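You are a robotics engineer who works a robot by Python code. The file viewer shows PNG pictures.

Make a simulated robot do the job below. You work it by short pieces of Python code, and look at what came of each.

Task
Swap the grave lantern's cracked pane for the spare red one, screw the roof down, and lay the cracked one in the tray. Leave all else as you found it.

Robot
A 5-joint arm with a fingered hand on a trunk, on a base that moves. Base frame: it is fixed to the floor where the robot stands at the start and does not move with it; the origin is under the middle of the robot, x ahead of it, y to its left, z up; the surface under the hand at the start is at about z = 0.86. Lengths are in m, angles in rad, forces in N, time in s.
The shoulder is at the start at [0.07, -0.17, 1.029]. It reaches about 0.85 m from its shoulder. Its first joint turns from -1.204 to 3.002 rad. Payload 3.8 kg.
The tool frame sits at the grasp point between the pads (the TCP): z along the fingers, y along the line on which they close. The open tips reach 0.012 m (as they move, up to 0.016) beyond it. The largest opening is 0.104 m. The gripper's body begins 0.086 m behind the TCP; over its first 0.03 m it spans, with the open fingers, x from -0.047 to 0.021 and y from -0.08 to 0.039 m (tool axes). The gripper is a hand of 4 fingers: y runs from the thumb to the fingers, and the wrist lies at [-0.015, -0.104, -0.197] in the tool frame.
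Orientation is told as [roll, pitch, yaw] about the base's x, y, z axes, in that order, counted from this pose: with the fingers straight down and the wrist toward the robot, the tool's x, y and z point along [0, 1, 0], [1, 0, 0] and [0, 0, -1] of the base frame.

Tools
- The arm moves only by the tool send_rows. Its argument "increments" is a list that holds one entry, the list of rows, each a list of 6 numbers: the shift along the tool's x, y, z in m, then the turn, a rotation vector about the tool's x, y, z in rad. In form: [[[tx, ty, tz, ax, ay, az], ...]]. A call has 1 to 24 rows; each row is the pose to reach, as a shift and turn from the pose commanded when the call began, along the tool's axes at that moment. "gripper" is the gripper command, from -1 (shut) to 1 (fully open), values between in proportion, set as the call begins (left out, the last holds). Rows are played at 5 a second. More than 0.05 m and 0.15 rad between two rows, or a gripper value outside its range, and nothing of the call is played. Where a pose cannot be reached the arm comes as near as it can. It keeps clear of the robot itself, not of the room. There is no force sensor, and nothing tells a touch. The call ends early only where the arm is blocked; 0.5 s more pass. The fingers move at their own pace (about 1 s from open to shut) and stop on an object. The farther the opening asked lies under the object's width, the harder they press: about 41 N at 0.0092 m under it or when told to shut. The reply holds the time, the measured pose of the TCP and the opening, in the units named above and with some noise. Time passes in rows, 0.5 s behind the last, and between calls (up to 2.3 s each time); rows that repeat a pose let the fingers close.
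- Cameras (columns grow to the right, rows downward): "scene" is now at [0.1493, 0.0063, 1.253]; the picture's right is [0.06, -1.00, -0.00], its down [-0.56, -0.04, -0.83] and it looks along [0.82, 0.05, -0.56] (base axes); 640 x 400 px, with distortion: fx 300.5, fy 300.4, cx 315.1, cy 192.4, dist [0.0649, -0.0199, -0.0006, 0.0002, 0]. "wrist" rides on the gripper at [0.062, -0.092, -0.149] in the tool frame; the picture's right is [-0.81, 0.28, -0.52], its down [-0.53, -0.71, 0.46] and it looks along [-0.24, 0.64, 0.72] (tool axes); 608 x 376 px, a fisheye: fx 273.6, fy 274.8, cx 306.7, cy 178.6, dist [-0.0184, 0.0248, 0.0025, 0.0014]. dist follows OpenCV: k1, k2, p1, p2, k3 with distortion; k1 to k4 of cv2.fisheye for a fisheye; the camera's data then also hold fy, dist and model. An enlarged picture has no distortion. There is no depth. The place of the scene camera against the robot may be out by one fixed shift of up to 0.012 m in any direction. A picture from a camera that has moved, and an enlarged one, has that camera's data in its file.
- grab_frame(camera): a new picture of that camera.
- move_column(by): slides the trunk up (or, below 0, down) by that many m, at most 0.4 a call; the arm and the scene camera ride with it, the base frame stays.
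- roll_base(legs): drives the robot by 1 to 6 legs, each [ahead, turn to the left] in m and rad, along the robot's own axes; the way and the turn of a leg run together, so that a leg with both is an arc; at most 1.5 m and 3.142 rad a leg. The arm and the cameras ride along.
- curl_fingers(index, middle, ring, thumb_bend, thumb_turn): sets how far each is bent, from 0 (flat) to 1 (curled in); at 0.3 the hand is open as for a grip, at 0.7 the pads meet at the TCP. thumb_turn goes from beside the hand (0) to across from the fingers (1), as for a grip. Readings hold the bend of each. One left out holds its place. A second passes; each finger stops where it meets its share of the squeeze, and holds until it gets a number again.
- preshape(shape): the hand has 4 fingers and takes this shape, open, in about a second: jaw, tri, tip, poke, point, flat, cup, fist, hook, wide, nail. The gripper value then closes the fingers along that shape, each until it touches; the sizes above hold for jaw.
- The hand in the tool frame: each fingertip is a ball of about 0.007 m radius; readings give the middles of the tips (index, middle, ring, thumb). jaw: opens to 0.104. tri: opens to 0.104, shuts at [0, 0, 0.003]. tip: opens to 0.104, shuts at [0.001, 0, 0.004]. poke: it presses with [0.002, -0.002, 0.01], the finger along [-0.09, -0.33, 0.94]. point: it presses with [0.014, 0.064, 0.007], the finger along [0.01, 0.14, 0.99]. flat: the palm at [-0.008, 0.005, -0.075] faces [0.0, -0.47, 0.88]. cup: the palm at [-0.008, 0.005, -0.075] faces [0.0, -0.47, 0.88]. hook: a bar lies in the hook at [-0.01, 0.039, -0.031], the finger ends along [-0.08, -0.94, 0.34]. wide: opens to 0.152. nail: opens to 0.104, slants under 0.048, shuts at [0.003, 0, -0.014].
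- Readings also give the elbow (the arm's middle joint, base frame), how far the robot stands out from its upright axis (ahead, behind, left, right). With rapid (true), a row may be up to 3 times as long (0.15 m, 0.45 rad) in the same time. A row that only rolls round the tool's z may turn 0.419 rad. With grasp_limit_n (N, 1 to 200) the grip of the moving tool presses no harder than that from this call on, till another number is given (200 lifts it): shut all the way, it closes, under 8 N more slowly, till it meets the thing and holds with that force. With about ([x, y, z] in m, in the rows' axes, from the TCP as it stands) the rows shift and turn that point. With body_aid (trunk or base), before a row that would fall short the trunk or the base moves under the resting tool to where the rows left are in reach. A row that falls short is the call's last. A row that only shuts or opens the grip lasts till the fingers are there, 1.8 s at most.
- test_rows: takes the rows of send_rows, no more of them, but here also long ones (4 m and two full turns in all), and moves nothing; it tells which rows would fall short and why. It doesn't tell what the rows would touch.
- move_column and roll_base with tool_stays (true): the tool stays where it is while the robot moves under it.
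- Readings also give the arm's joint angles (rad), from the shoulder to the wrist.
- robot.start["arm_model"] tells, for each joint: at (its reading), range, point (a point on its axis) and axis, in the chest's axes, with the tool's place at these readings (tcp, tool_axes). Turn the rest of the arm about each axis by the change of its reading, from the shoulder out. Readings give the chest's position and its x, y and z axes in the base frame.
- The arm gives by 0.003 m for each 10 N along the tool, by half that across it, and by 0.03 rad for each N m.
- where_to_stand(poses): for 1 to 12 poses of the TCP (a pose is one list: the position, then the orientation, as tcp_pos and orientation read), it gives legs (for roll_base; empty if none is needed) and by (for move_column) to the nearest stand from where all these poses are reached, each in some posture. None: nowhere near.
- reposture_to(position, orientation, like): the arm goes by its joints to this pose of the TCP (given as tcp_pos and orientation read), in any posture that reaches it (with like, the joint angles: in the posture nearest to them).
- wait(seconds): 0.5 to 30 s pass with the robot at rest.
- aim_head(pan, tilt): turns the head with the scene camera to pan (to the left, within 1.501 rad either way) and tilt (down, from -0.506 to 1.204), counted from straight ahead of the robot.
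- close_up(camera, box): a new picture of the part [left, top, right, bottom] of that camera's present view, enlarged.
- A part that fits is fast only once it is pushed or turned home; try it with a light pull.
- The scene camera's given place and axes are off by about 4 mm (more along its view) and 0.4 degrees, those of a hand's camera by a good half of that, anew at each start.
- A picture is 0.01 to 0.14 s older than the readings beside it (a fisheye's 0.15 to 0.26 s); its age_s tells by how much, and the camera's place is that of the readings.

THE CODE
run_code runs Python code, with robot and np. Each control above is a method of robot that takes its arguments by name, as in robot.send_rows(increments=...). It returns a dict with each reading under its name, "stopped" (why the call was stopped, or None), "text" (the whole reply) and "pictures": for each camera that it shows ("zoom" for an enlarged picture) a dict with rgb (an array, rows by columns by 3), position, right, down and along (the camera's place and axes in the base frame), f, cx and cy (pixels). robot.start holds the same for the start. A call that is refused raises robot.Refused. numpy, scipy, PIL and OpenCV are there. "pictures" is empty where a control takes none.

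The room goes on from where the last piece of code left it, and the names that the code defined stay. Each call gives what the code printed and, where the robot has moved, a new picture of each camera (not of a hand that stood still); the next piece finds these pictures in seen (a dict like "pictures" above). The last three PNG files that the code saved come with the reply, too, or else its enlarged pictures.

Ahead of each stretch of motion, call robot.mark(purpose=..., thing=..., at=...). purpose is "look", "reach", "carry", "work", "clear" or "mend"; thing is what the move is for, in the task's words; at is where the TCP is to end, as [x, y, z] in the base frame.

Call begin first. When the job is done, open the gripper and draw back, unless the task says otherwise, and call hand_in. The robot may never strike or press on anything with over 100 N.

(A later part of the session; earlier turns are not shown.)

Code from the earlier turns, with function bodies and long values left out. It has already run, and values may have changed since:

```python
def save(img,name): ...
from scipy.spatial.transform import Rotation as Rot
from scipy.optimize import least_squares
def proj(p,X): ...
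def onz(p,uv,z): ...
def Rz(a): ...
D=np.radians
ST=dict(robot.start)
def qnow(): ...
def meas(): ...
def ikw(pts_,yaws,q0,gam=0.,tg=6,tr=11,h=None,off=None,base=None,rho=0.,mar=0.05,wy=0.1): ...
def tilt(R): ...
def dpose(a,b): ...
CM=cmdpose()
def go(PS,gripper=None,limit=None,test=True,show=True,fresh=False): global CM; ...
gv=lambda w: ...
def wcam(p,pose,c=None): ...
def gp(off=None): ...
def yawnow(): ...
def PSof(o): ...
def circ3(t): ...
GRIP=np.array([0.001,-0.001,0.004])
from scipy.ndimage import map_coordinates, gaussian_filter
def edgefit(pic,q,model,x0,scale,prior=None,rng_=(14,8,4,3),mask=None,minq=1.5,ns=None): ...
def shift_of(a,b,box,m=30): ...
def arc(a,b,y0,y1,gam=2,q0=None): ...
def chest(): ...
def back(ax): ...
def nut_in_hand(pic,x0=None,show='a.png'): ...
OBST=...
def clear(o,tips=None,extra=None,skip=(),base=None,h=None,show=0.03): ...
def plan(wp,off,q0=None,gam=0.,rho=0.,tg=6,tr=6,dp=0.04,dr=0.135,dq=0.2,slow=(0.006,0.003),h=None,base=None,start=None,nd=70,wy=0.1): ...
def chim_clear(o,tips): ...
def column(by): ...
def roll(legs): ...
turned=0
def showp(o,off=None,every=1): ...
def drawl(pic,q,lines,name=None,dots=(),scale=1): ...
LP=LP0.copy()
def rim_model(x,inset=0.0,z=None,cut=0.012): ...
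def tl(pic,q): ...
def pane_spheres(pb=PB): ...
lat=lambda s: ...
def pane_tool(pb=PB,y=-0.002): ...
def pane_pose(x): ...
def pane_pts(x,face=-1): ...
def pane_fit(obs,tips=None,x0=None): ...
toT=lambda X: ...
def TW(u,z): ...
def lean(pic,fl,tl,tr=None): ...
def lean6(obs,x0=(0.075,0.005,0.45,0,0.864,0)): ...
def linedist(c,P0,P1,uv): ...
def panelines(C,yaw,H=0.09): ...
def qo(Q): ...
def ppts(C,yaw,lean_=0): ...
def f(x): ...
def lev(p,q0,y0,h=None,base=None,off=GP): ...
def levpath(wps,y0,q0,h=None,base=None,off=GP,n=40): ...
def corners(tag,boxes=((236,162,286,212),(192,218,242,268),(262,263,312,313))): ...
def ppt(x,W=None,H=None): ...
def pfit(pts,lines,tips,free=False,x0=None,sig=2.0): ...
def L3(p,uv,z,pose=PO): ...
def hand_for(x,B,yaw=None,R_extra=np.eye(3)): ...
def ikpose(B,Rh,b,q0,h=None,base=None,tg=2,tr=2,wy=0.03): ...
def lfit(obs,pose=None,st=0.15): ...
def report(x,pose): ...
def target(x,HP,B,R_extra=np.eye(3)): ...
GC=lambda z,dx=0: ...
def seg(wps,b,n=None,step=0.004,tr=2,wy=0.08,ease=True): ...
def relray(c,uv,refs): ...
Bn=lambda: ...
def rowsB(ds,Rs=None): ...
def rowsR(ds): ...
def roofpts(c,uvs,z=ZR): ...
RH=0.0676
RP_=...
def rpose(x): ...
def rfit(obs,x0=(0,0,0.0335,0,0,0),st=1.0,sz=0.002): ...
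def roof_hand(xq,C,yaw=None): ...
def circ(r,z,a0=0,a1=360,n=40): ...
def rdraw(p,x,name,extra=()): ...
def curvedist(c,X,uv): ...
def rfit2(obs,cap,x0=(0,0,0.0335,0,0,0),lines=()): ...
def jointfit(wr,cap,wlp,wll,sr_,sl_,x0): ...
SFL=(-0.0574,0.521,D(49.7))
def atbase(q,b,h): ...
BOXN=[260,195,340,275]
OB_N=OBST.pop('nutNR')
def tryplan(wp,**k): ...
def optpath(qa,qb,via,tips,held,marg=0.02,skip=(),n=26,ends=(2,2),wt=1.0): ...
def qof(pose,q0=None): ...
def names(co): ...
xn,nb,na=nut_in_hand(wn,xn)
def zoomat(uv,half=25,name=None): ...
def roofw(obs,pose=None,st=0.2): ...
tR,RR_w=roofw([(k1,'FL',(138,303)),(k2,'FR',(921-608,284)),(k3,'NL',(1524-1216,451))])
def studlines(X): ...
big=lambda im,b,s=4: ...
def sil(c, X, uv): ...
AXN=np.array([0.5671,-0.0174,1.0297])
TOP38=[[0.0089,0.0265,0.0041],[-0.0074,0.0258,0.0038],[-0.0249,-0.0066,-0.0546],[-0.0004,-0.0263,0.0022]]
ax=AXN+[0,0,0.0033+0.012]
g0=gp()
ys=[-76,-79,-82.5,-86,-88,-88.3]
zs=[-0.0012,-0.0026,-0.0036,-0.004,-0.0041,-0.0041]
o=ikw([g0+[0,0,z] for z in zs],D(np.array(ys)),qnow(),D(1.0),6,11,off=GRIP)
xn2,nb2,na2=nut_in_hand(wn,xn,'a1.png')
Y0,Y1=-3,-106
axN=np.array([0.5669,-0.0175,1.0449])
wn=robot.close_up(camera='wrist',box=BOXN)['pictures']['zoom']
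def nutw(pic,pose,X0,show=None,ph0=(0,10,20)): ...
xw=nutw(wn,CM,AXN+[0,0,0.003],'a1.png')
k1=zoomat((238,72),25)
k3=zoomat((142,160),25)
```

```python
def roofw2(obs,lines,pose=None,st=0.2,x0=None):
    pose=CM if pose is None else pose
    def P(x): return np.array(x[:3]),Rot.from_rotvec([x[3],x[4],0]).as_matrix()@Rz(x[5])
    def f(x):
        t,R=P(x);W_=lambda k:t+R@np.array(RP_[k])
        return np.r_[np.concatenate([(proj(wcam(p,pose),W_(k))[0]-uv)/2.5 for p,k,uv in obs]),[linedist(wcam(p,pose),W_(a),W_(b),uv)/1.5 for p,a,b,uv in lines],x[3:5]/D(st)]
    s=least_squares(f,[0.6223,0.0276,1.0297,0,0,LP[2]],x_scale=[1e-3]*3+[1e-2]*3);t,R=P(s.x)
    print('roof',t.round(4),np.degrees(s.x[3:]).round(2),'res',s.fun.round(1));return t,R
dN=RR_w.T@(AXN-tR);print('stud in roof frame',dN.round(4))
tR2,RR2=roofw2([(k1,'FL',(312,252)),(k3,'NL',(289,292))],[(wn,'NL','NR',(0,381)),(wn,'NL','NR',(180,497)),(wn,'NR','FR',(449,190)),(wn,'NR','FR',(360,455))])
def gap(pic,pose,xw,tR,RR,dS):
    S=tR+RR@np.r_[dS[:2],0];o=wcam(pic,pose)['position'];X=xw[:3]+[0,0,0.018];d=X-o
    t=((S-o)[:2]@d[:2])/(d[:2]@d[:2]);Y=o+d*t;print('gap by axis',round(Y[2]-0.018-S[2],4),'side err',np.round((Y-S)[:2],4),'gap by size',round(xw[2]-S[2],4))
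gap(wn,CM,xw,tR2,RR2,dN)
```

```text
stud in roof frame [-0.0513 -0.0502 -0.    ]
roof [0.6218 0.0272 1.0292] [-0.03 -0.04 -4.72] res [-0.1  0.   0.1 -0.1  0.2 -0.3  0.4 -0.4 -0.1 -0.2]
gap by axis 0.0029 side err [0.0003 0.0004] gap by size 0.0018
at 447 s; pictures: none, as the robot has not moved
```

```python
def screw(ax,push=0.0008,lim=10,y1=None):
    global turned
    y0=np.degrees(yawnow());y1=Y1 if y1 is None else y1;o=arc(ax,ax-[0,0,push],y0,y1)
    r=go([CM]+PSof(o),gripper=-1,limit=lim,show=False);turned+=y0-y1
    print('end',round(turned),r['gripper_width'],circ3(r['fingertips'])[0].round(4),'yaw err',round(tilt(meas()[1])[0]-tilt(CM[1])[0],1))
def edge_at(pic,p0,p1,w=25):
    """mean offset (px) of the strongest edge across the segment"""
    im=gaussian_filter(pic['rgb'].astype(float),(1,1,0));p0=np.array(p0,float);p1=np.array(p1,float);d=(p1-p0)/np.linalg.norm(p1-p0);n=np.array([-d[1],d[0]])
    s=np.arange(-w,w+.01,.25);U=(p0+np.linspace(0,1,20)[:,None]*(p1-p0))[:,None]+s[None,:,None]*n
    pr=np.stack([map_coordinates(im[...,c],[U[...,1],U[...,0]],order=1,mode='nearest') for c in range(3)],-1).mean(0);g=np.linalg.norm(pr[8:]-pr[:-8],axis=1)
    return (p0+p1)/2+s[4:-4][g.argmax()]*n
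NLOG=[]
def checkN(show=None):
    global xw
    p=robot.close_up(camera='wrist',box=BOXN)['pictures']['zoom'];xw=nutw(p,CM,xw[:3],show)
    c=wcam(p,CM);e1=edge_at(p,(10,387),(80,432),12);e2=edge_at(p,(363,445),(354,478),12)
    # hand offset from the two roof edges (at the roof's plane)
    a=RR2.T@(onz(c,e1,tR2[2])-tR2);b=RR2.T@(onz(c,e2,tR2[2])-tR2);t=tR2+RR2@[a[0]+RH,b[1]+RH,0];print('  roof shift',(t-tR2).round(4),end=' ')
    gap(p,CM,xw,t,RR2,dN);NLOG.append((turned,p));return p
turned=0;checkN()
for k in range(2):
    screw(axN);axN=axN-[0,0,0.00022];back(axN);wn=checkN('a1.png')
```

```text
nut [ 0.5675 -0.0189  1.031 ] tilt [ 0. -0.] phase 19.2 (178, 198)
  roof shift [0.0001 0.0001 0.    ] gap by axis 0.0028 side err [0.0003 0.0003] gap by size 0.0018
end 103 0.0177 [ 0.0007 -0.0009] yaw err -0.1
nut [ 0.5669 -0.0189  1.0307] tilt [ 0.3 -0.2] phase 11.7 (172, 198)
  roof shift [-0.0003  0.0003 -0.    ] gap by axis 0.0025 side err [0.0001 0.0001] gap by size 0.0015
end 206 0.0183 [-0.0012 -0.0007] yaw err 0.1
nut [ 0.5673 -0.0192  1.0304] tilt [ 0.2 -0.2] phase 2.6 (180, 198)
  roof shift [ 0.0001 -0.      0.    ] gap by axis 0.0022 side err [0.0001 0.0001] gap by size 0.0012
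at 466 s; pictures: scene, wrist, a1.png
```

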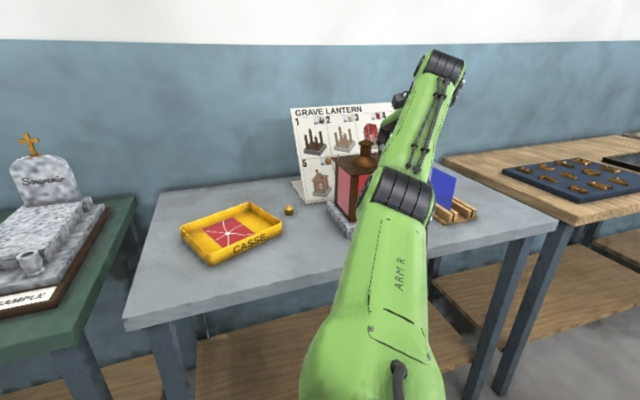

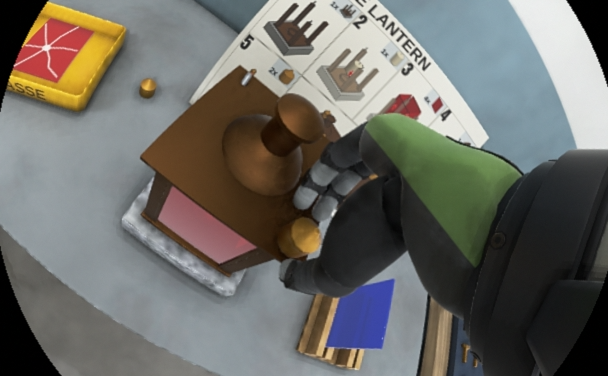

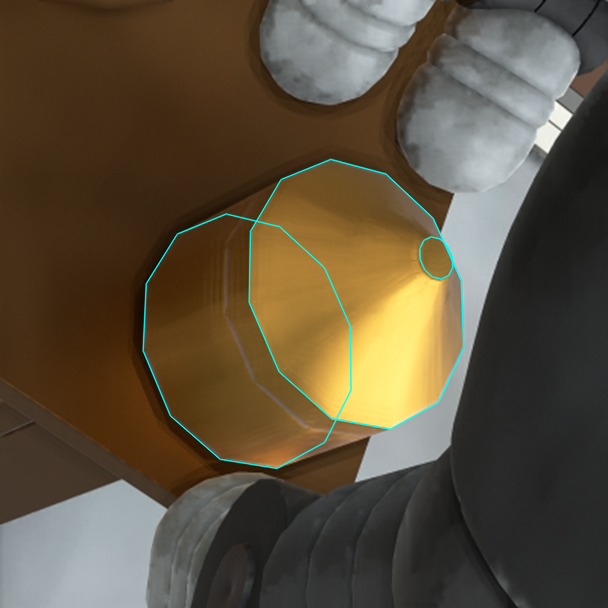

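```python
def runstrokes(n,ax,check,dz=0.00022):
    for k in range(n):
        ph0=np.degrees(xw[5])%30
        screw(ax);ax=ax-[0,0,dz];back(ax);check('a1.png')
        dph=(ph0-np.degrees(xw[5]))%30;print('  phase step',round(dph,1))
        if not(2<dph<14): print('irregular');break
    return ax
axN=runstrokes(6,axN,checkN)
```

```text
end 309 0.0184 [ 0.0007 -0.0007] yaw err -0.1
nut [ 0.5669 -0.0189  1.0299] tilt [ 0.2 -0. ] phase 22.0 (176, 198)
  roof shift [-0.0004  0.0004 -0.    ] gap by axis 0.0019 side err [0.0001 0.0001] gap by size 0.0007
  phase step 10.6
end 412 0.0167 [ 0.0003 -0.0003] yaw err 0.1
nut [ 0.5677 -0.0185  1.0297] tilt [ 0.1 -0.2] phase 9.1 (181, 198)
  roof shift [ 0.0002  0.0008 -0.    ] gap by axis 0.0019 side err [0.0002 0.0002] gap by size 0.0005
  phase step 12.9
end 515 0.0173 [0.0012 0.0001] yaw err -0.1
nut [ 0.5675 -0.0186  1.0294] tilt [-0.1 -0.1] phase 3.6 (178, 198)
  roof shift [-0.0001  0.0006 -0.    ] gap by axis 0.0016 side err [0.0002 0.0002] gap by size 0.0002
  phase step 5.5
end 619 0.0182 [ 0.0003 -0.0008] yaw err -0.3
nut [ 0.5677 -0.0187  1.029 ] tilt [ 0.2 -0.1] phase 22.8 (177, 198)
  roof shift [ 0.0002  0.0007 -0.    ] gap by axis 0.0013 side err [0.0001 0.0001] gap by size -0.0002
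  phase step 10.8
end 722 0.0163 [-0.0002 -0.0006] yaw err -0.1
nut [ 0.568  -0.0184  1.0287] tilt [-0.1 -0.3] phase 16.2 (173, 198)
  roof shift [ 0.0001  0.0009 -0.    ] gap by axis 0.0013 side err [0.0003 0.0003] gap by size -0.0005
  phase step 6.6
end 825 0.0171 [ 0.001  -0.0005] yaw err -0.2
nut [ 0.5677 -0.0191  1.0289] tilt [ 0.1 -0.2] phase 8.0 (177, 198)
  roof shift [0.0003 0.0002 0.    ] gap by axis 0.0009 side err [0.0001 0.0001] gap by size -0.0003
  phase step 8.2
at 521 s; pictures: scene, wrist, a1.png
```

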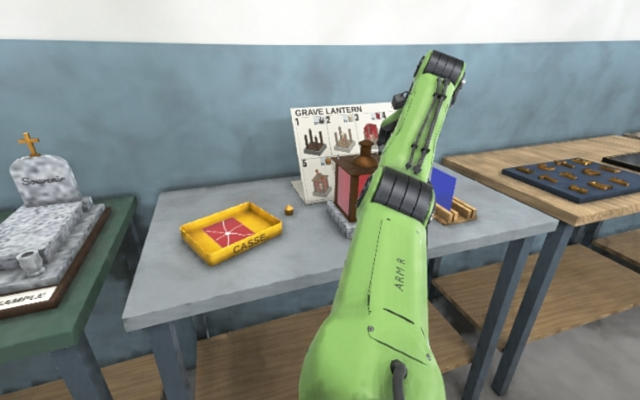

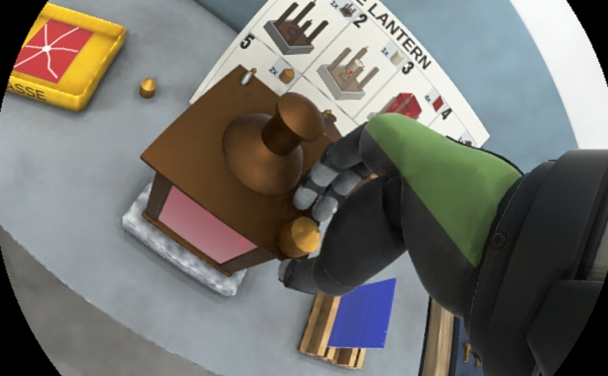

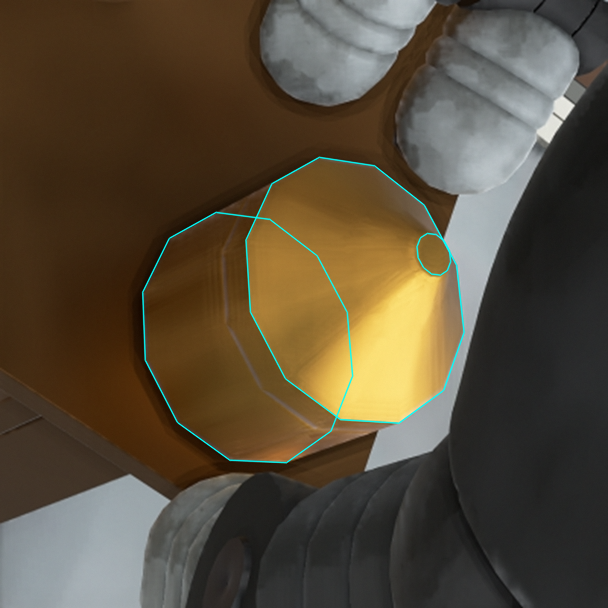

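```python
axN=runstrokes(5,axN,checkN)
```

```text
end 928 0.0157 [ 0.0007 -0.0003] yaw err -0.2
nut [ 0.5674 -0.0195  1.0285] tilt [ 0.1 -0.2] phase 0.7 (176, 198)
  roof shift [0.0001 0.     0.    ] gap by axis 0.0008 side err [-0. -0.] gap by size -0.0007
  phase step 7.3
end 1031 0.0184 [ 0.001  -0.0011] yaw err 0.1
nut [ 0.5671 -0.0194  1.0292] tilt [0.2 0.1] phase 21.6 (176, 198)
  roof shift [-0.0014  0.0028 -0.    ] gap by axis 0.0046 side err [-0.0008 -0.0008] gap by size 0.0
  phase step 9.1
end 1134 0.0164 [ 0.0008 -0.0012] yaw err -0.3
nut [ 0.5673 -0.0187  1.0285] tilt [-0.3 -0.4] phase 13.5 (172, 198)
  roof shift [-0.0004  0.0003 -0.    ] gap by axis 0.0006 side err [0.0004 0.0004] gap by size -0.0007
  phase step 8.1
end 1237 0.0149 [ 0.0008 -0.0008] yaw err 0.1
nut [ 0.567  -0.0189  1.0283] tilt [-0.3 -0.3] phase 5.2 (172, 198)
  roof shift [-0.0006  0.0005 -0.    ] gap by axis 0.0006 side err [0.0002 0.0002] gap by size -0.0009
  phase step 8.3
end 1340 0.0162 [-0.0002 -0.0009] yaw err 0.1
nut [ 0.5667 -0.0188  1.0279] tilt [-0.  -0.1] phase 25.7 (173, 196)
  roof shift [-0.0005  0.0006 -0.    ] gap by axis 0.0001 side err [-0.0001 -0.0001] gap by size -0.0013
  phase step 9.5
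at 568 s; pictures: scene, wrist, a1.png
```

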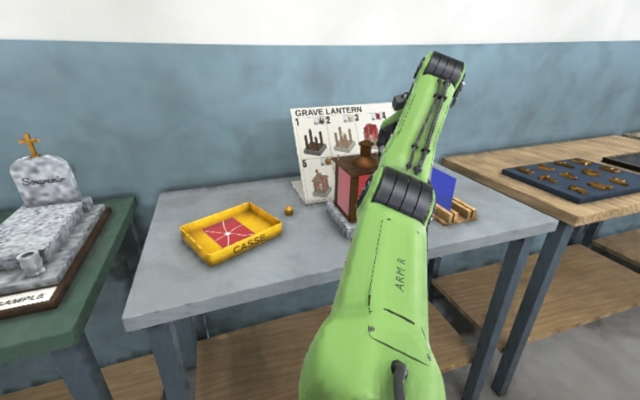

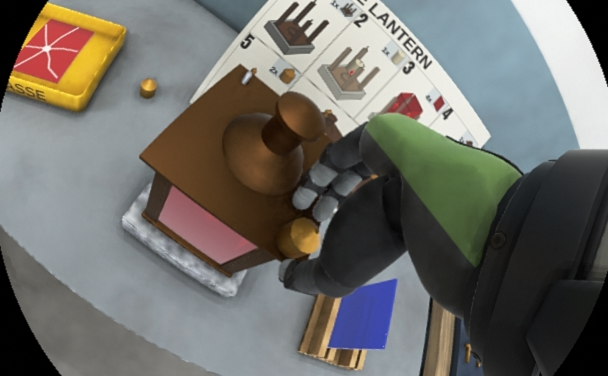

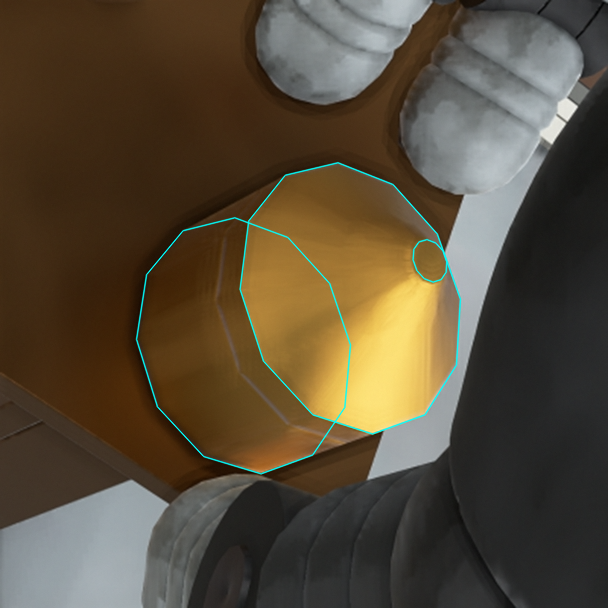

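```python
def endcheck(show='a2.png'):
    p=robot.close_up(camera='wrist',box=BOXN)['pictures']['zoom'];save(p['rgb'],'e.png');x=nutw(p,CM,xw[:3],show)
    print('step',round((np.degrees(xw[5])-np.degrees(x[5]))%30,1),'q',qnow(),'tips',ST['fingertips'],'meas-cmd',dpose(meas(),CM));return x
screw(axN);xe=endcheck()
```

```text
end 1443 0.0167 [ 0.0007 -0.002 ] yaw err -0.1
nut [ 0.5663 -0.0177  1.0276] tilt [-0.5 -0.2] phase 16.9 (142, 206)
step 8.8 q [ 1.038  1.6    0.75  -1.934  1.297] tips [[0.0091, 0.0129, 0.0039], [-0.0077, 0.0129, 0.0032], [-0.025, -0.004, -0.0645], [0.0013, -0.0191, 0.0026]] meas-cmd (array([ 0.0006, -0.0011,  0.0005]), array([ 0.12,  0.24, -0.12]))
at 572 s; pictures: scene, wrist, e.png, a2.png
```

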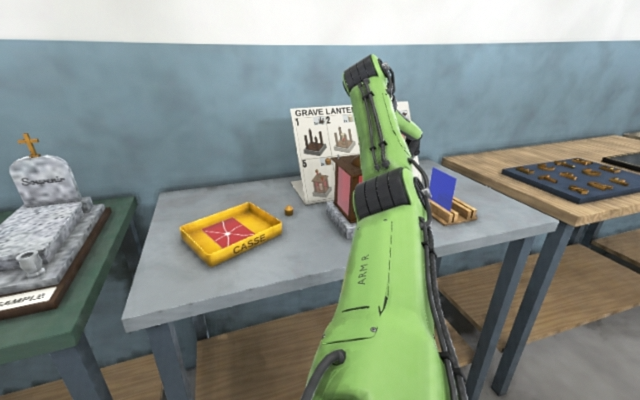

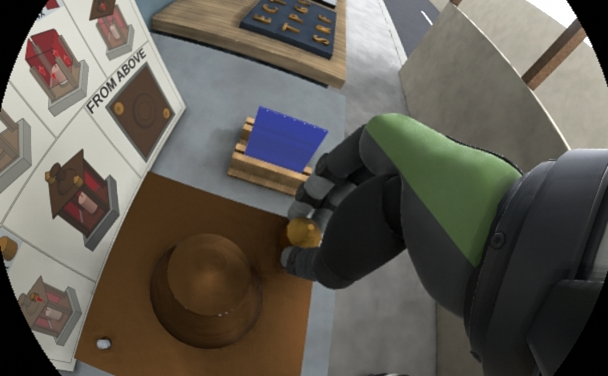

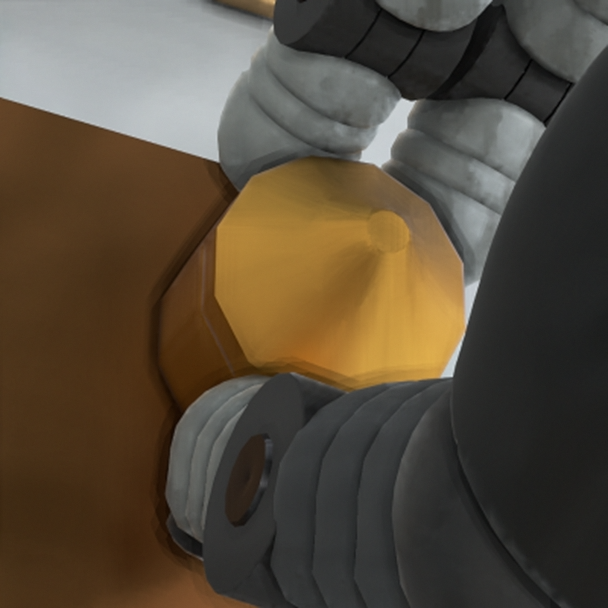

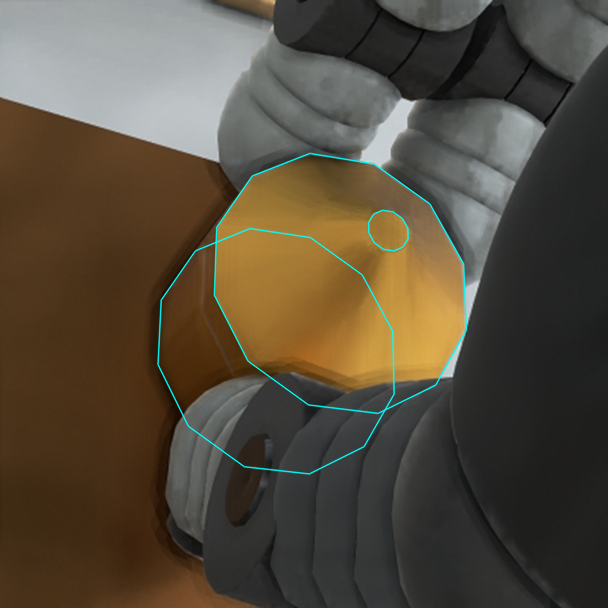

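```python
axN=axN-[0,0,0.0002];back(axN);wn=checkN()
screw(axN,push=0.0005,y1=-58);xe=endcheck();print('expected step if free',(55-2.5)%30)
```

```text
nut [ 0.5666 -0.019   1.0267] tilt [ 0.1 -0.2] phase 16.5 (167, 198)
  roof shift [-0.0011  0.0009 -0.    ] gap by axis -0.0004 side err [-0. -0.] gap by size -0.0025
end 1498 0.0163 [ 0.0001 -0.0018] yaw err 0.1
nut [ 0.5658 -0.0181  1.0273] tilt [0.1 0.2] phase 25.0 (126, 198)
step 21.5 q [ 1.342  1.583  0.744 -1.773  0.349] tips [[0.0089, 0.0135, 0.0031], [-0.0096, 0.0129, 0.0041], [-0.026, -0.0048, -0.0656], [0.0, -0.0195, 0.0025]] meas-cmd (array([-0.0001, -0.0018,  0.0016]), array([-0.18, -0.23,  0.11]))
expected step if free 22.5
at 580 s; pictures: scene, wrist, e.png, a2.png
```

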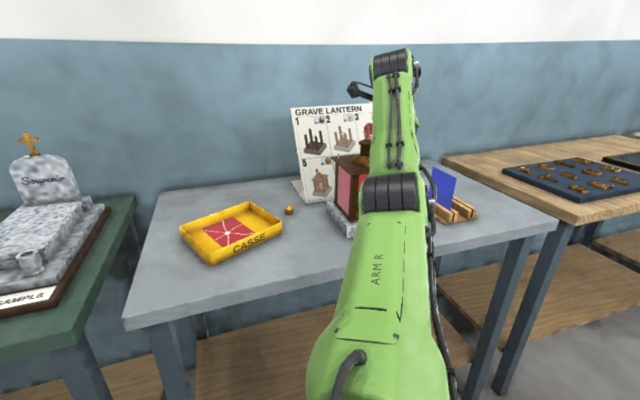

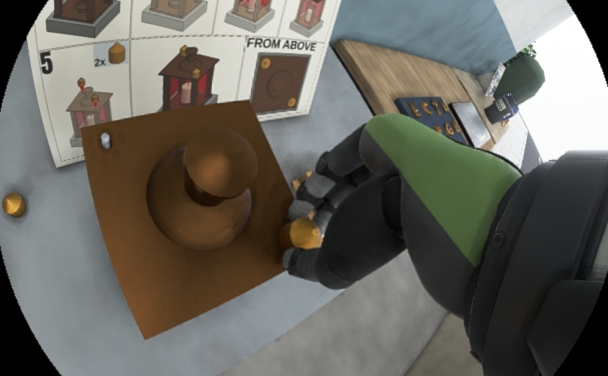

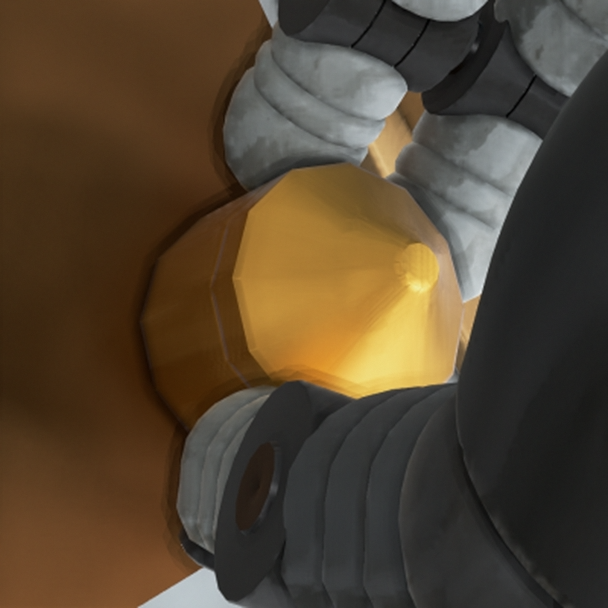

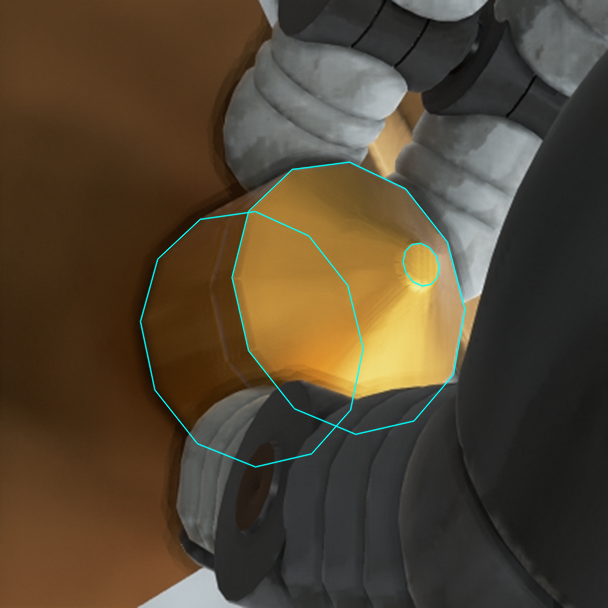

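```python
def turn_on(y1,push=0.0002,lim=None,name='a2.png'):
    global xw,xe,turned
    y0=np.degrees(yawnow());a=gp();o=arc(a,a-[0,0,push],y0,y1)
    if lim is None: go(PSof(o),show=False)
    else: go([CM]+PSof(o),gripper=-1,limit=lim,show=False)
    turned+=y0-y1;xw=xe;xe=endcheck(name);st=(np.degrees(xw[5])-np.degrees(xe[5]))%30
    print('hand',round(y0-y1,1),'nut',round(st,1));return y0-y1,st
h_,n_=turn_on(-82)
if h_-n_<5: h_,n_=turn_on(-106)
```

```text
nut [ 0.5659 -0.0182  1.0271] tilt [-0.  -0.2] phase 1.8 (142, 202)
step 23.2 q [ 1.157  1.597  0.745 -1.845  0.813] tips [[0.0089, 0.0139, 0.0035], [-0.0096, 0.0129, 0.0041], [-0.0252, -0.0034, -0.0659], [0.0001, -0.018, 0.0034]] meas-cmd (array([0.0009, 0.0004, 0.0009]), array([-0.11,  0.36,  0.37]))
hand 24.0 nut 23.2
nut [ 0.5662 -0.0181  1.0264] tilt [-0.2  0.1] phase 8.0 (142, 204)
step 23.8 q [ 1.038  1.604  0.761 -1.937  1.295] tips [[0.0084, 0.0137, 0.0038], [-0.0096, 0.0129, 0.0041], [-0.0252, -0.0034, -0.0659], [0.0001, -0.018, 0.0034]] meas-cmd (array([ 0.0017, -0.0016,  0.0013]), array([-0.12, -0.16,  0.1 ]))
hand 24.0 nut 23.8
at 583 s; pictures: scene, wrist, e.png, a2.png
```

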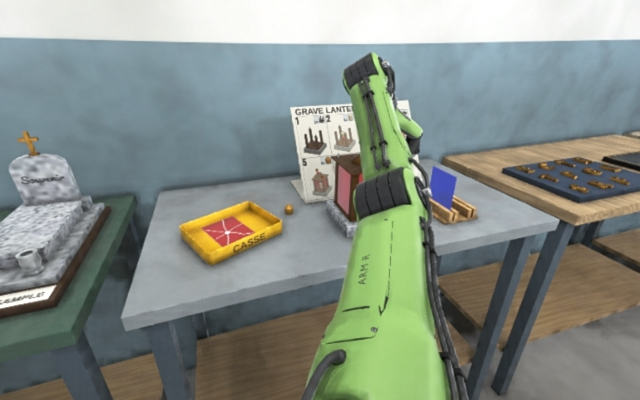

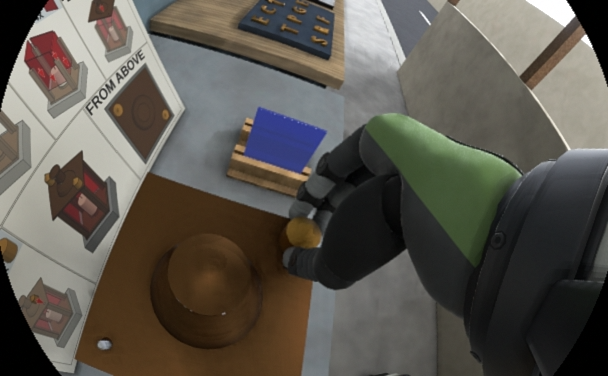

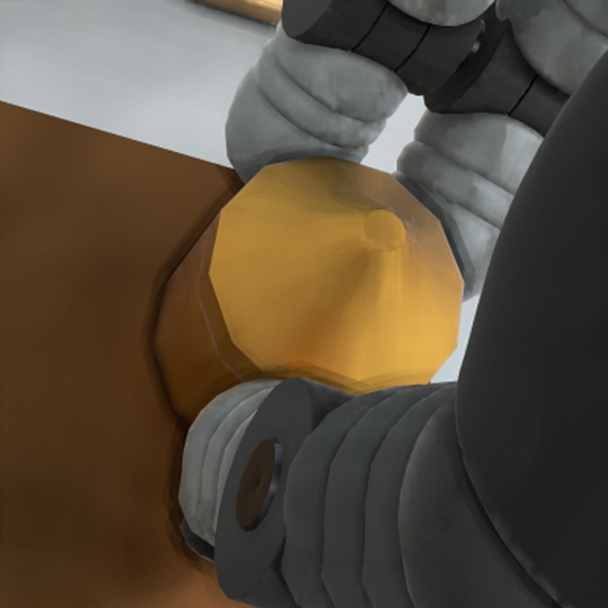

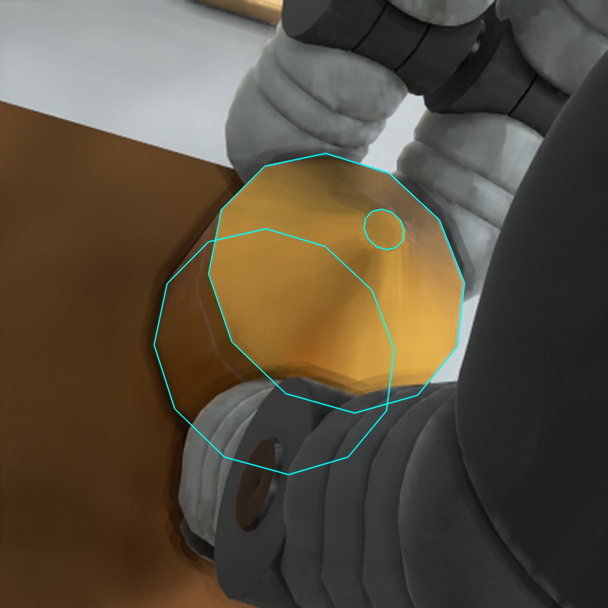

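```python
axN=axN-[0,0,0.0003];back(axN);wn=checkN()
screw(axN,push=0.0003,y1=-31);xe=endcheck();n_=(np.degrees(xw[5])-np.degrees(xe[5]))%30;print('hand 28 nut',n_)
if n_>21:
    for y in(-56,-81,-106):
        h_,n_=turn_on(y)
        if h_-n_>4: break
```

```text
nut [ 0.5664 -0.0191  1.0257] tilt [ 0.2 -0. ] phase 8.0 (158, 198)
  roof shift [-0.0016  0.0012 -0.    ] gap by axis -0.0007 side err [-0.0001 -0.0002] gap by size -0.0035
end 1574 0.0159 [-0.0004 -0.0008] yaw err 0.2
nut [ 0.5663 -0.0194  1.0264] tilt [ 0.  -0.1] phase 21.0 (137, 202)
step 16.9 q [ 1.681  1.559  0.724 -1.73  -0.176] tips [[0.0095, 0.0141, 0.0044], [-0.0095, 0.0146, 0.0044], [-0.0246, -0.005, -0.0643], [-0.0004, -0.0187, 0.003]] meas-cmd (array([ 0.0014, -0.0001,  0.0014]), array([0.11, 0.01, 0.21]))
hand 28 nut 16.93440210896192
at 590 s; pictures: scene, wrist, e.png, a2.png
```

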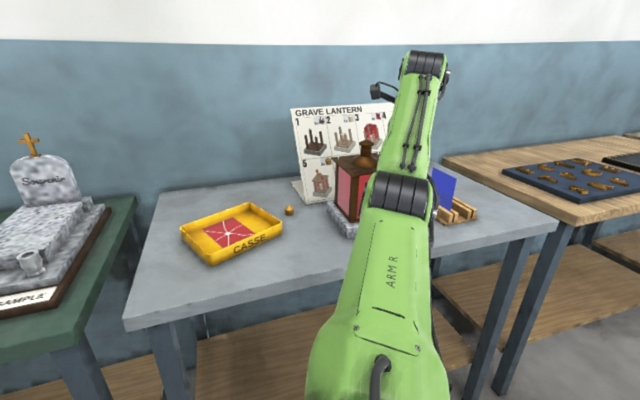

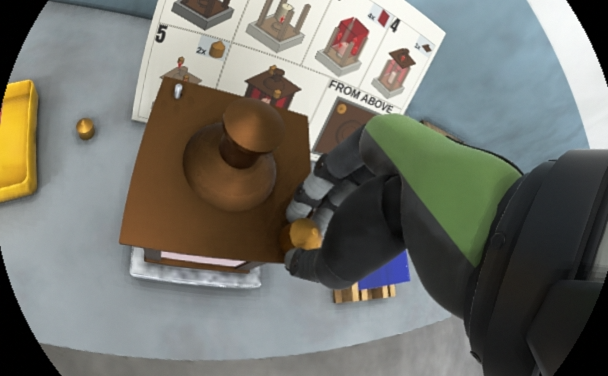

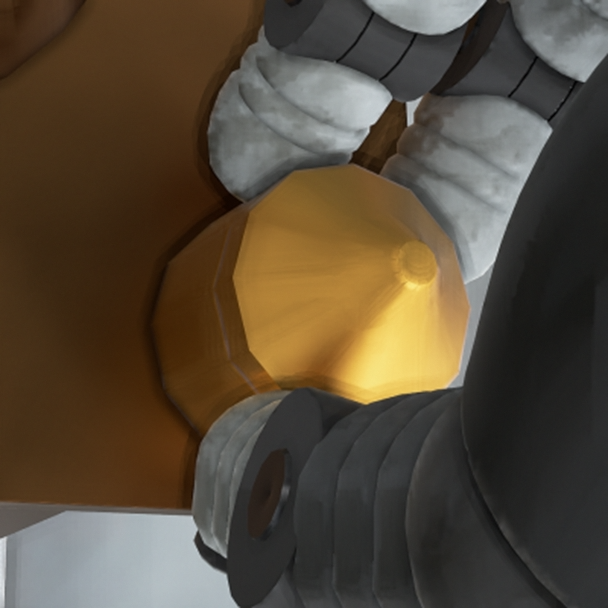

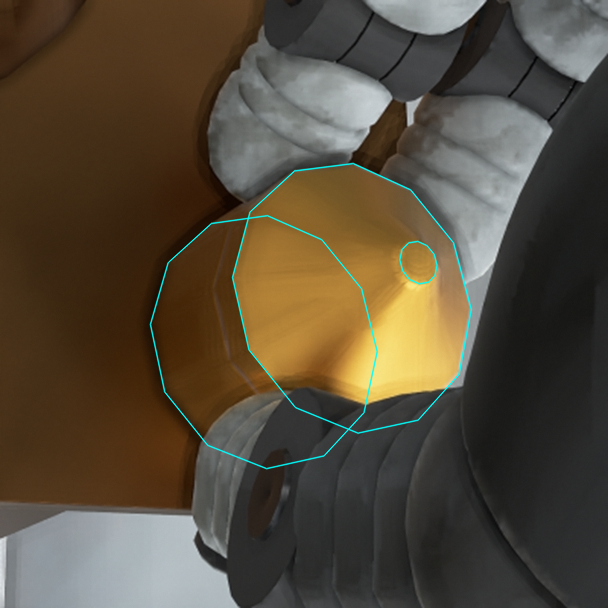

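```python
SB=[315,190,411,250]
sb0=robot.close_up(camera='scene',box=SB)['pictures']['zoom']
def lantern_yaw():
    g=robot.grab_frame(camera='wrist')['pictures']['wrist'];cw=wcam(g,CM)
    return g
h_,n_=turn_on(-47,lim=26)
sb1=robot.close_up(camera='scene',box=SB)['pictures']['zoom'];save(np.vstack([sb0['rgb'],sb1['rgb']]),'sb.png')
```

```text
nut [ 0.5652 -0.0195  1.0256] tilt [-0.9  0.3] phase 5.2 (137, 198)
step 15.9 q [ 1.477  1.574  0.742 -1.751  0.133] tips [[0.0066, 0.0127, 0.0034], [-0.0087, 0.0127, 0.0041], [-0.0255, -0.004, -0.0646], [-0.0013, -0.0186, 0.0031]] meas-cmd (array([ 0.0021, -0.0003,  0.0014]), array([-0.24, -0.6 ,  0.27]))
hand 16.0 nut 15.9
at 591 s; pictures: scene, wrist, e.png, a2.png, sb.png
```

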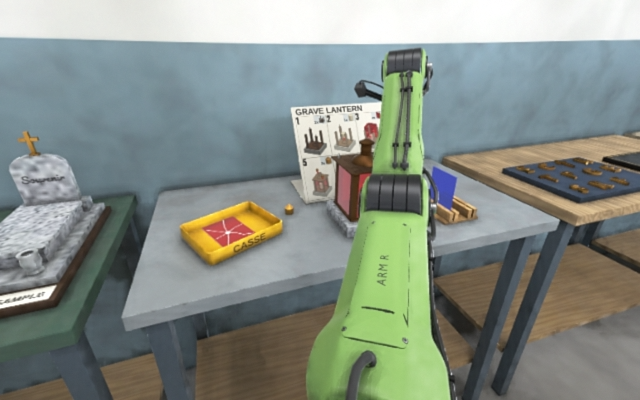

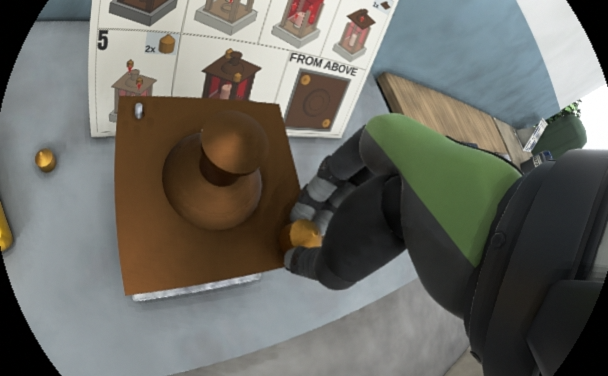

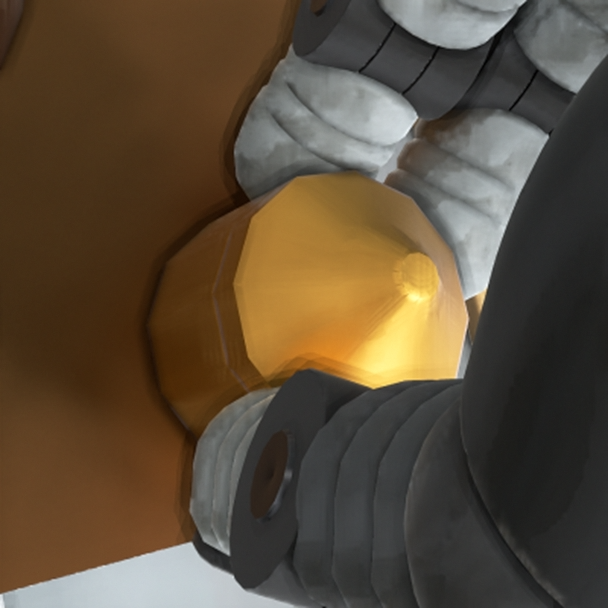

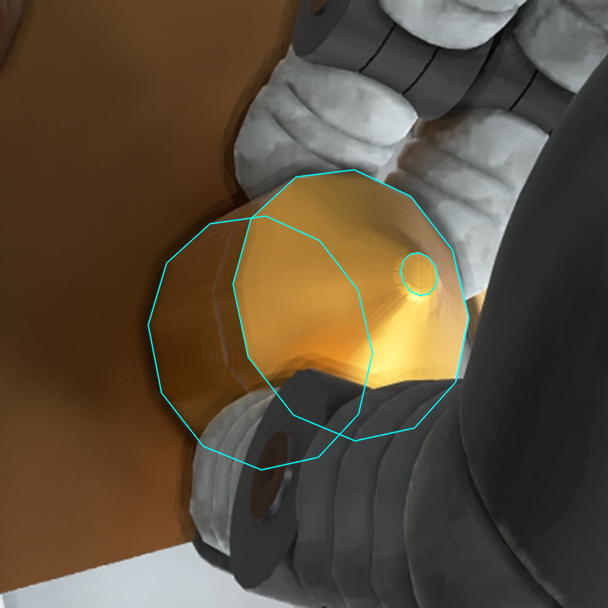

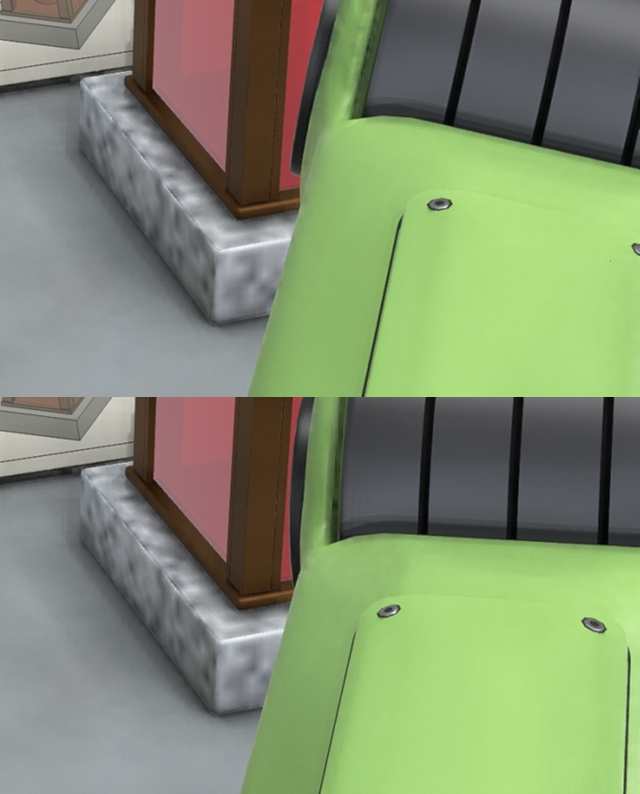

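```python
def stone_shift(a,b):
    s1=shift_of(a['rgb'],b['rgb'],(75,70,125,150))[0];s2=shift_of(a['rgb'],b['rgb'],(190,230,250,330))[0];s3=shift_of(a['rgb'],b['rgb'],(5,10,110,75))[0];print('stone vs board px',(s1-s3).round(1),(s2-s3).round(1))
h_,n_=turn_on(-63)
sb1=robot.close_up(camera='scene',box=SB)['pictures']['zoom'];stone_shift(sb0,sb1)
```

```text
nut [ 0.5641 -0.0191  1.0262] tilt [-0.3  0.2] phase 25.4 (134, 199)
step 9.8 q [ 1.3    1.585  0.738 -1.782  0.445] tips [[0.0072, 0.0121, 0.004], [-0.0087, 0.0127, 0.0041], [-0.0246, -0.0042, -0.066], [-0.0028, -0.0182, 0.003]] meas-cmd (array([0.0029, 0.0001, 0.0013]), array([ 0.01, -0.39,  0.21]))
hand 16.0 nut 9.8
stone vs board px [-0.   0.2] [0.1 0.7]
at 592 s; pictures: scene, wrist, e.png, a2.png
```

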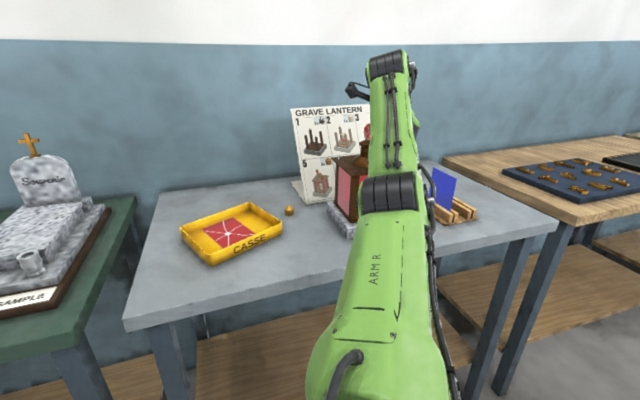

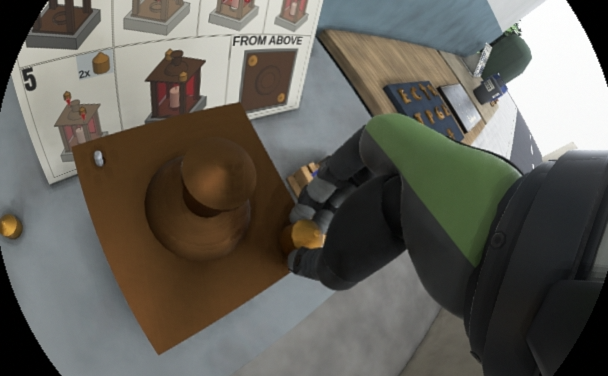

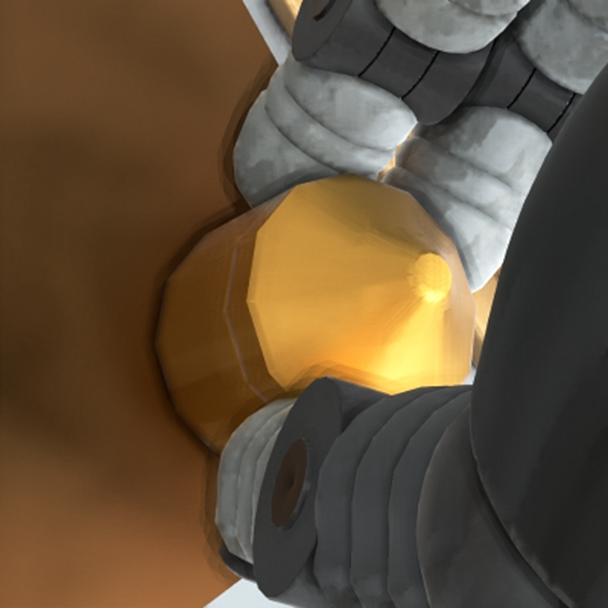

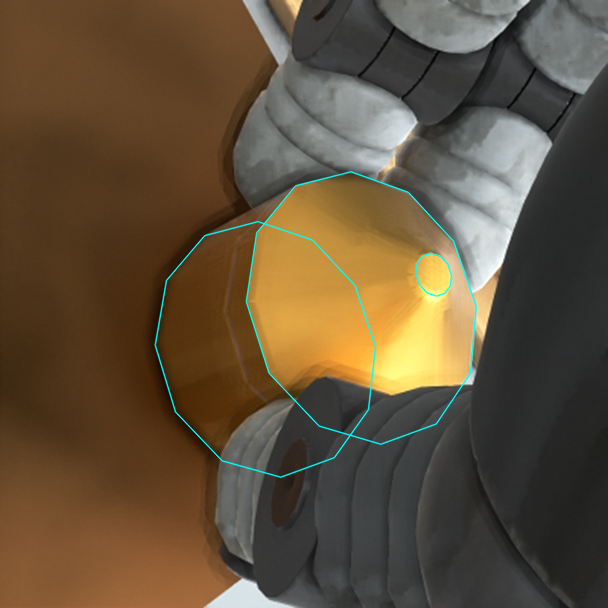

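```python
h_,n_=turn_on(-75,push=0,lim=30)
sb1=robot.close_up(camera='scene',box=SB)['pictures']['zoom'];stone_shift(sb0,sb1)
```

```text
nut [ 0.5693 -0.0121  1.0388] tilt [-3.5 -2.5] phase 21.0 (66, 199)
step 4.4 q [ 1.203  1.597  0.752 -1.827  0.672] tips [[0.0108, 0.0134, 0.005], [-0.0114, 0.0099, 0.002], [-0.0246, -0.0042, -0.066], [-0.0023, -0.0159, 0.002]] meas-cmd (array([-0.0017, -0.0013,  0.0006]), array([-0.25, -0.04,  0.52]))
hand 12.0 nut 4.4
stone vs board px [ 0.2 -0.2] [ 0.4 -0.7]
at 593 s; pictures: scene, wrist, e.png, a2.png
```

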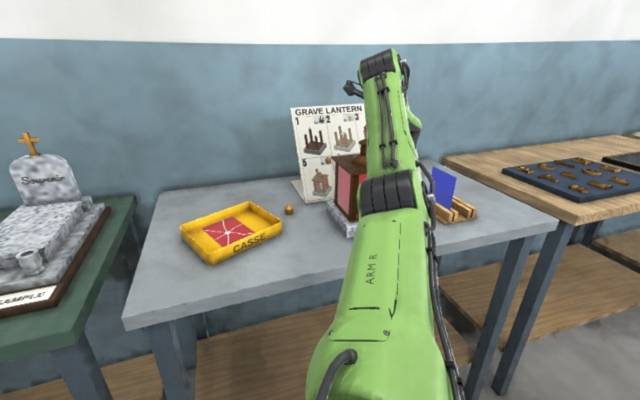

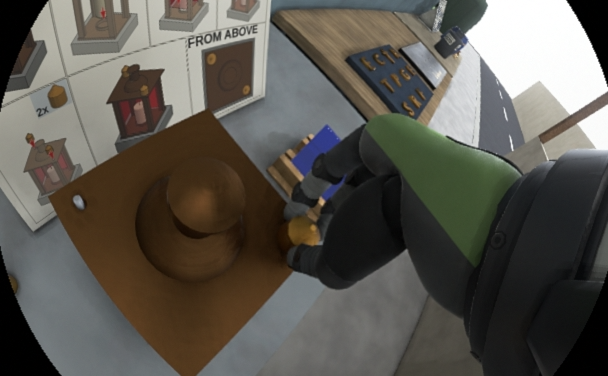

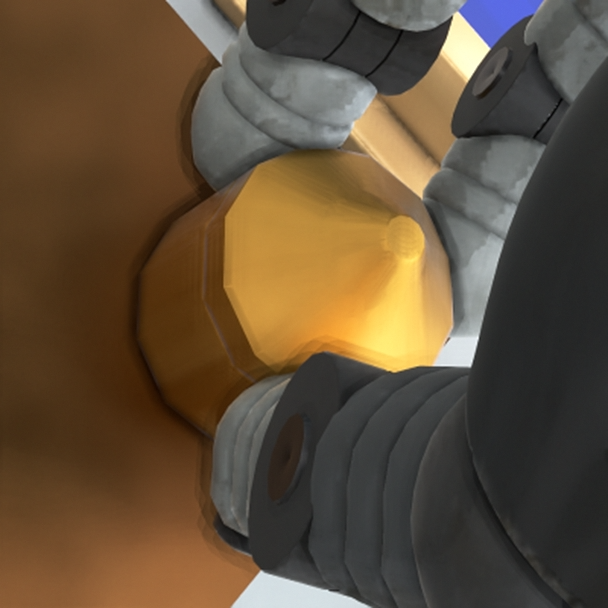

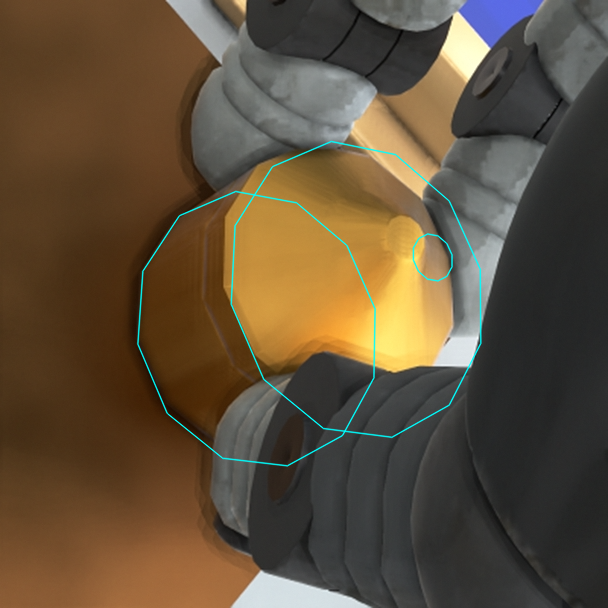

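```python
p=robot.close_up(camera='wrist',box=BOXN)['pictures']['zoom']
def nut_from_tip(p,uv,zb=1.0265,show='a2.png'):
    X=onz(wcam(p,CM),uv,zb+0.029);return nutw(p,CM,np.r_[X[:2],zb],show)
xe=nut_from_tip(p,(402,239));print('before',np.degrees(xw[5])%30)
```

```text
nut [ 0.5672 -0.0191  1.0258] tilt [0.1 0.2] phase 20.6 (132, 199)
before 25.394510456065426
at 593 s; pictures: a2.png
```

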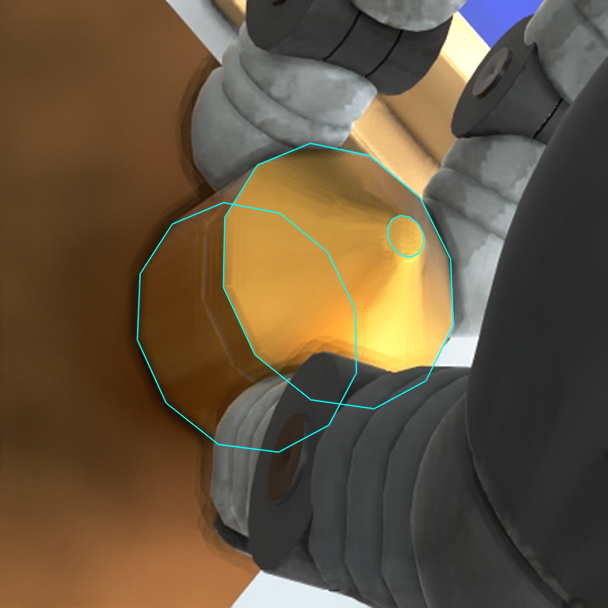

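```python
robot.mark(purpose='clear',thing='brass finial (near right)',at=[0.567,-0.018,1.08])
p0=gp();T=tilt(CM[1])
o=plan([list(p0)+[T[0]],list(p0+[0,0,0.034])+[-66]],GRIP,gam=D(np.array([T[1],0])),dp=0.02,slow=(0.006,0.01),tg=4,tr=4,wy=0.03);showp(o,GRIP)
go([CM,CM]+PSof(o),gripper=gv(0.038),limit=10)
wn=robot.close_up(camera='wrist',box=[230,190,350,310])['pictures']['zoom'];save(wn['rgb'],'wn.png')
OBST['nutNR']=(np.array([0.5671,-0.018,1.0445]),OB_N[1],OB_N[2])
robot.mark(purpose='reach',thing='brass finial (far left)',at=[0.7375,0.1965,0.876])
column(1.105-chest()[0][2])
c,A,hd=chest();roll([[float((np.array(SFL[:2])-c[:2])@A[:2,0]),0]])
print(chest(),gp())
```

```text
0 [ 0.5669 -0.0175  1.0486] [-72.9   1.2   0.2] [ 1.21  1.6   0.77 -1.82  0.65] 0.0
1 [ 0.5669 -0.0175  1.0638] [-68.9  -0.5   0.7] [ 1.25  1.6   0.82 -1.82  0.57] 0.0
2 [ 0.5669 -0.0175  1.0748] [-65.9  -1.8   1. ] [ 1.27  1.6   0.85 -1.81  0.52] 0.0
t 595.8 tcp [0.5665, -0.0198, 1.0801] ori [  0.9  -2.1 -66. ] w 0.039 q [ 1.265  1.606  0.846 -1.808  0.52 ] chest [-0.1217, 0.4464, 1.0556] hd 49.94 stopped None
meas-cmd (array([ 0.0002, -0.0011,  0.0012]), array([-0.22, -0.03, -0.08])) tilt [-66.   -2.1   0.9]
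t 597.0 tcp [0.5676, -0.02, 1.1305] ori [  0.9  -2.1 -66.1] w 0.039 q [ 1.265  1.606  0.845 -1.808  0.522] chest [-0.1211, 0.4456, 1.1069] hd 49.94 stopped None
chest from tool [-0.1223  0.4444  1.1057] 49.98 read [-0.1211  0.4456  1.1069] 49.94
t 598.5 tcp [0.632, 0.0569, 1.1318] ori [  0.8  -2.1 -66.1] w 0.039 q [ 1.265  1.606  0.848 -1.812  0.522] chest [-0.058, 0.5235, 1.1067] hd 49.94 stopped None
chest from tool [-0.0558  0.5239  1.1063] 49.76 read [-0.058   0.5235  1.1067] 49.99
(array([-0.0567,  0.5238,  1.1064]), array([[ 0.6429, -0.766 ,  0.    ],
       [ 0.766 ,  0.6429,  0.    ],
       [ 0.    ,  0.    ,  1.    ]]), np.float64(0.8725499669160782)) [0.6315 0.0584 1.1266]
at 598 s; pictures: scene, wrist, wn.png
```

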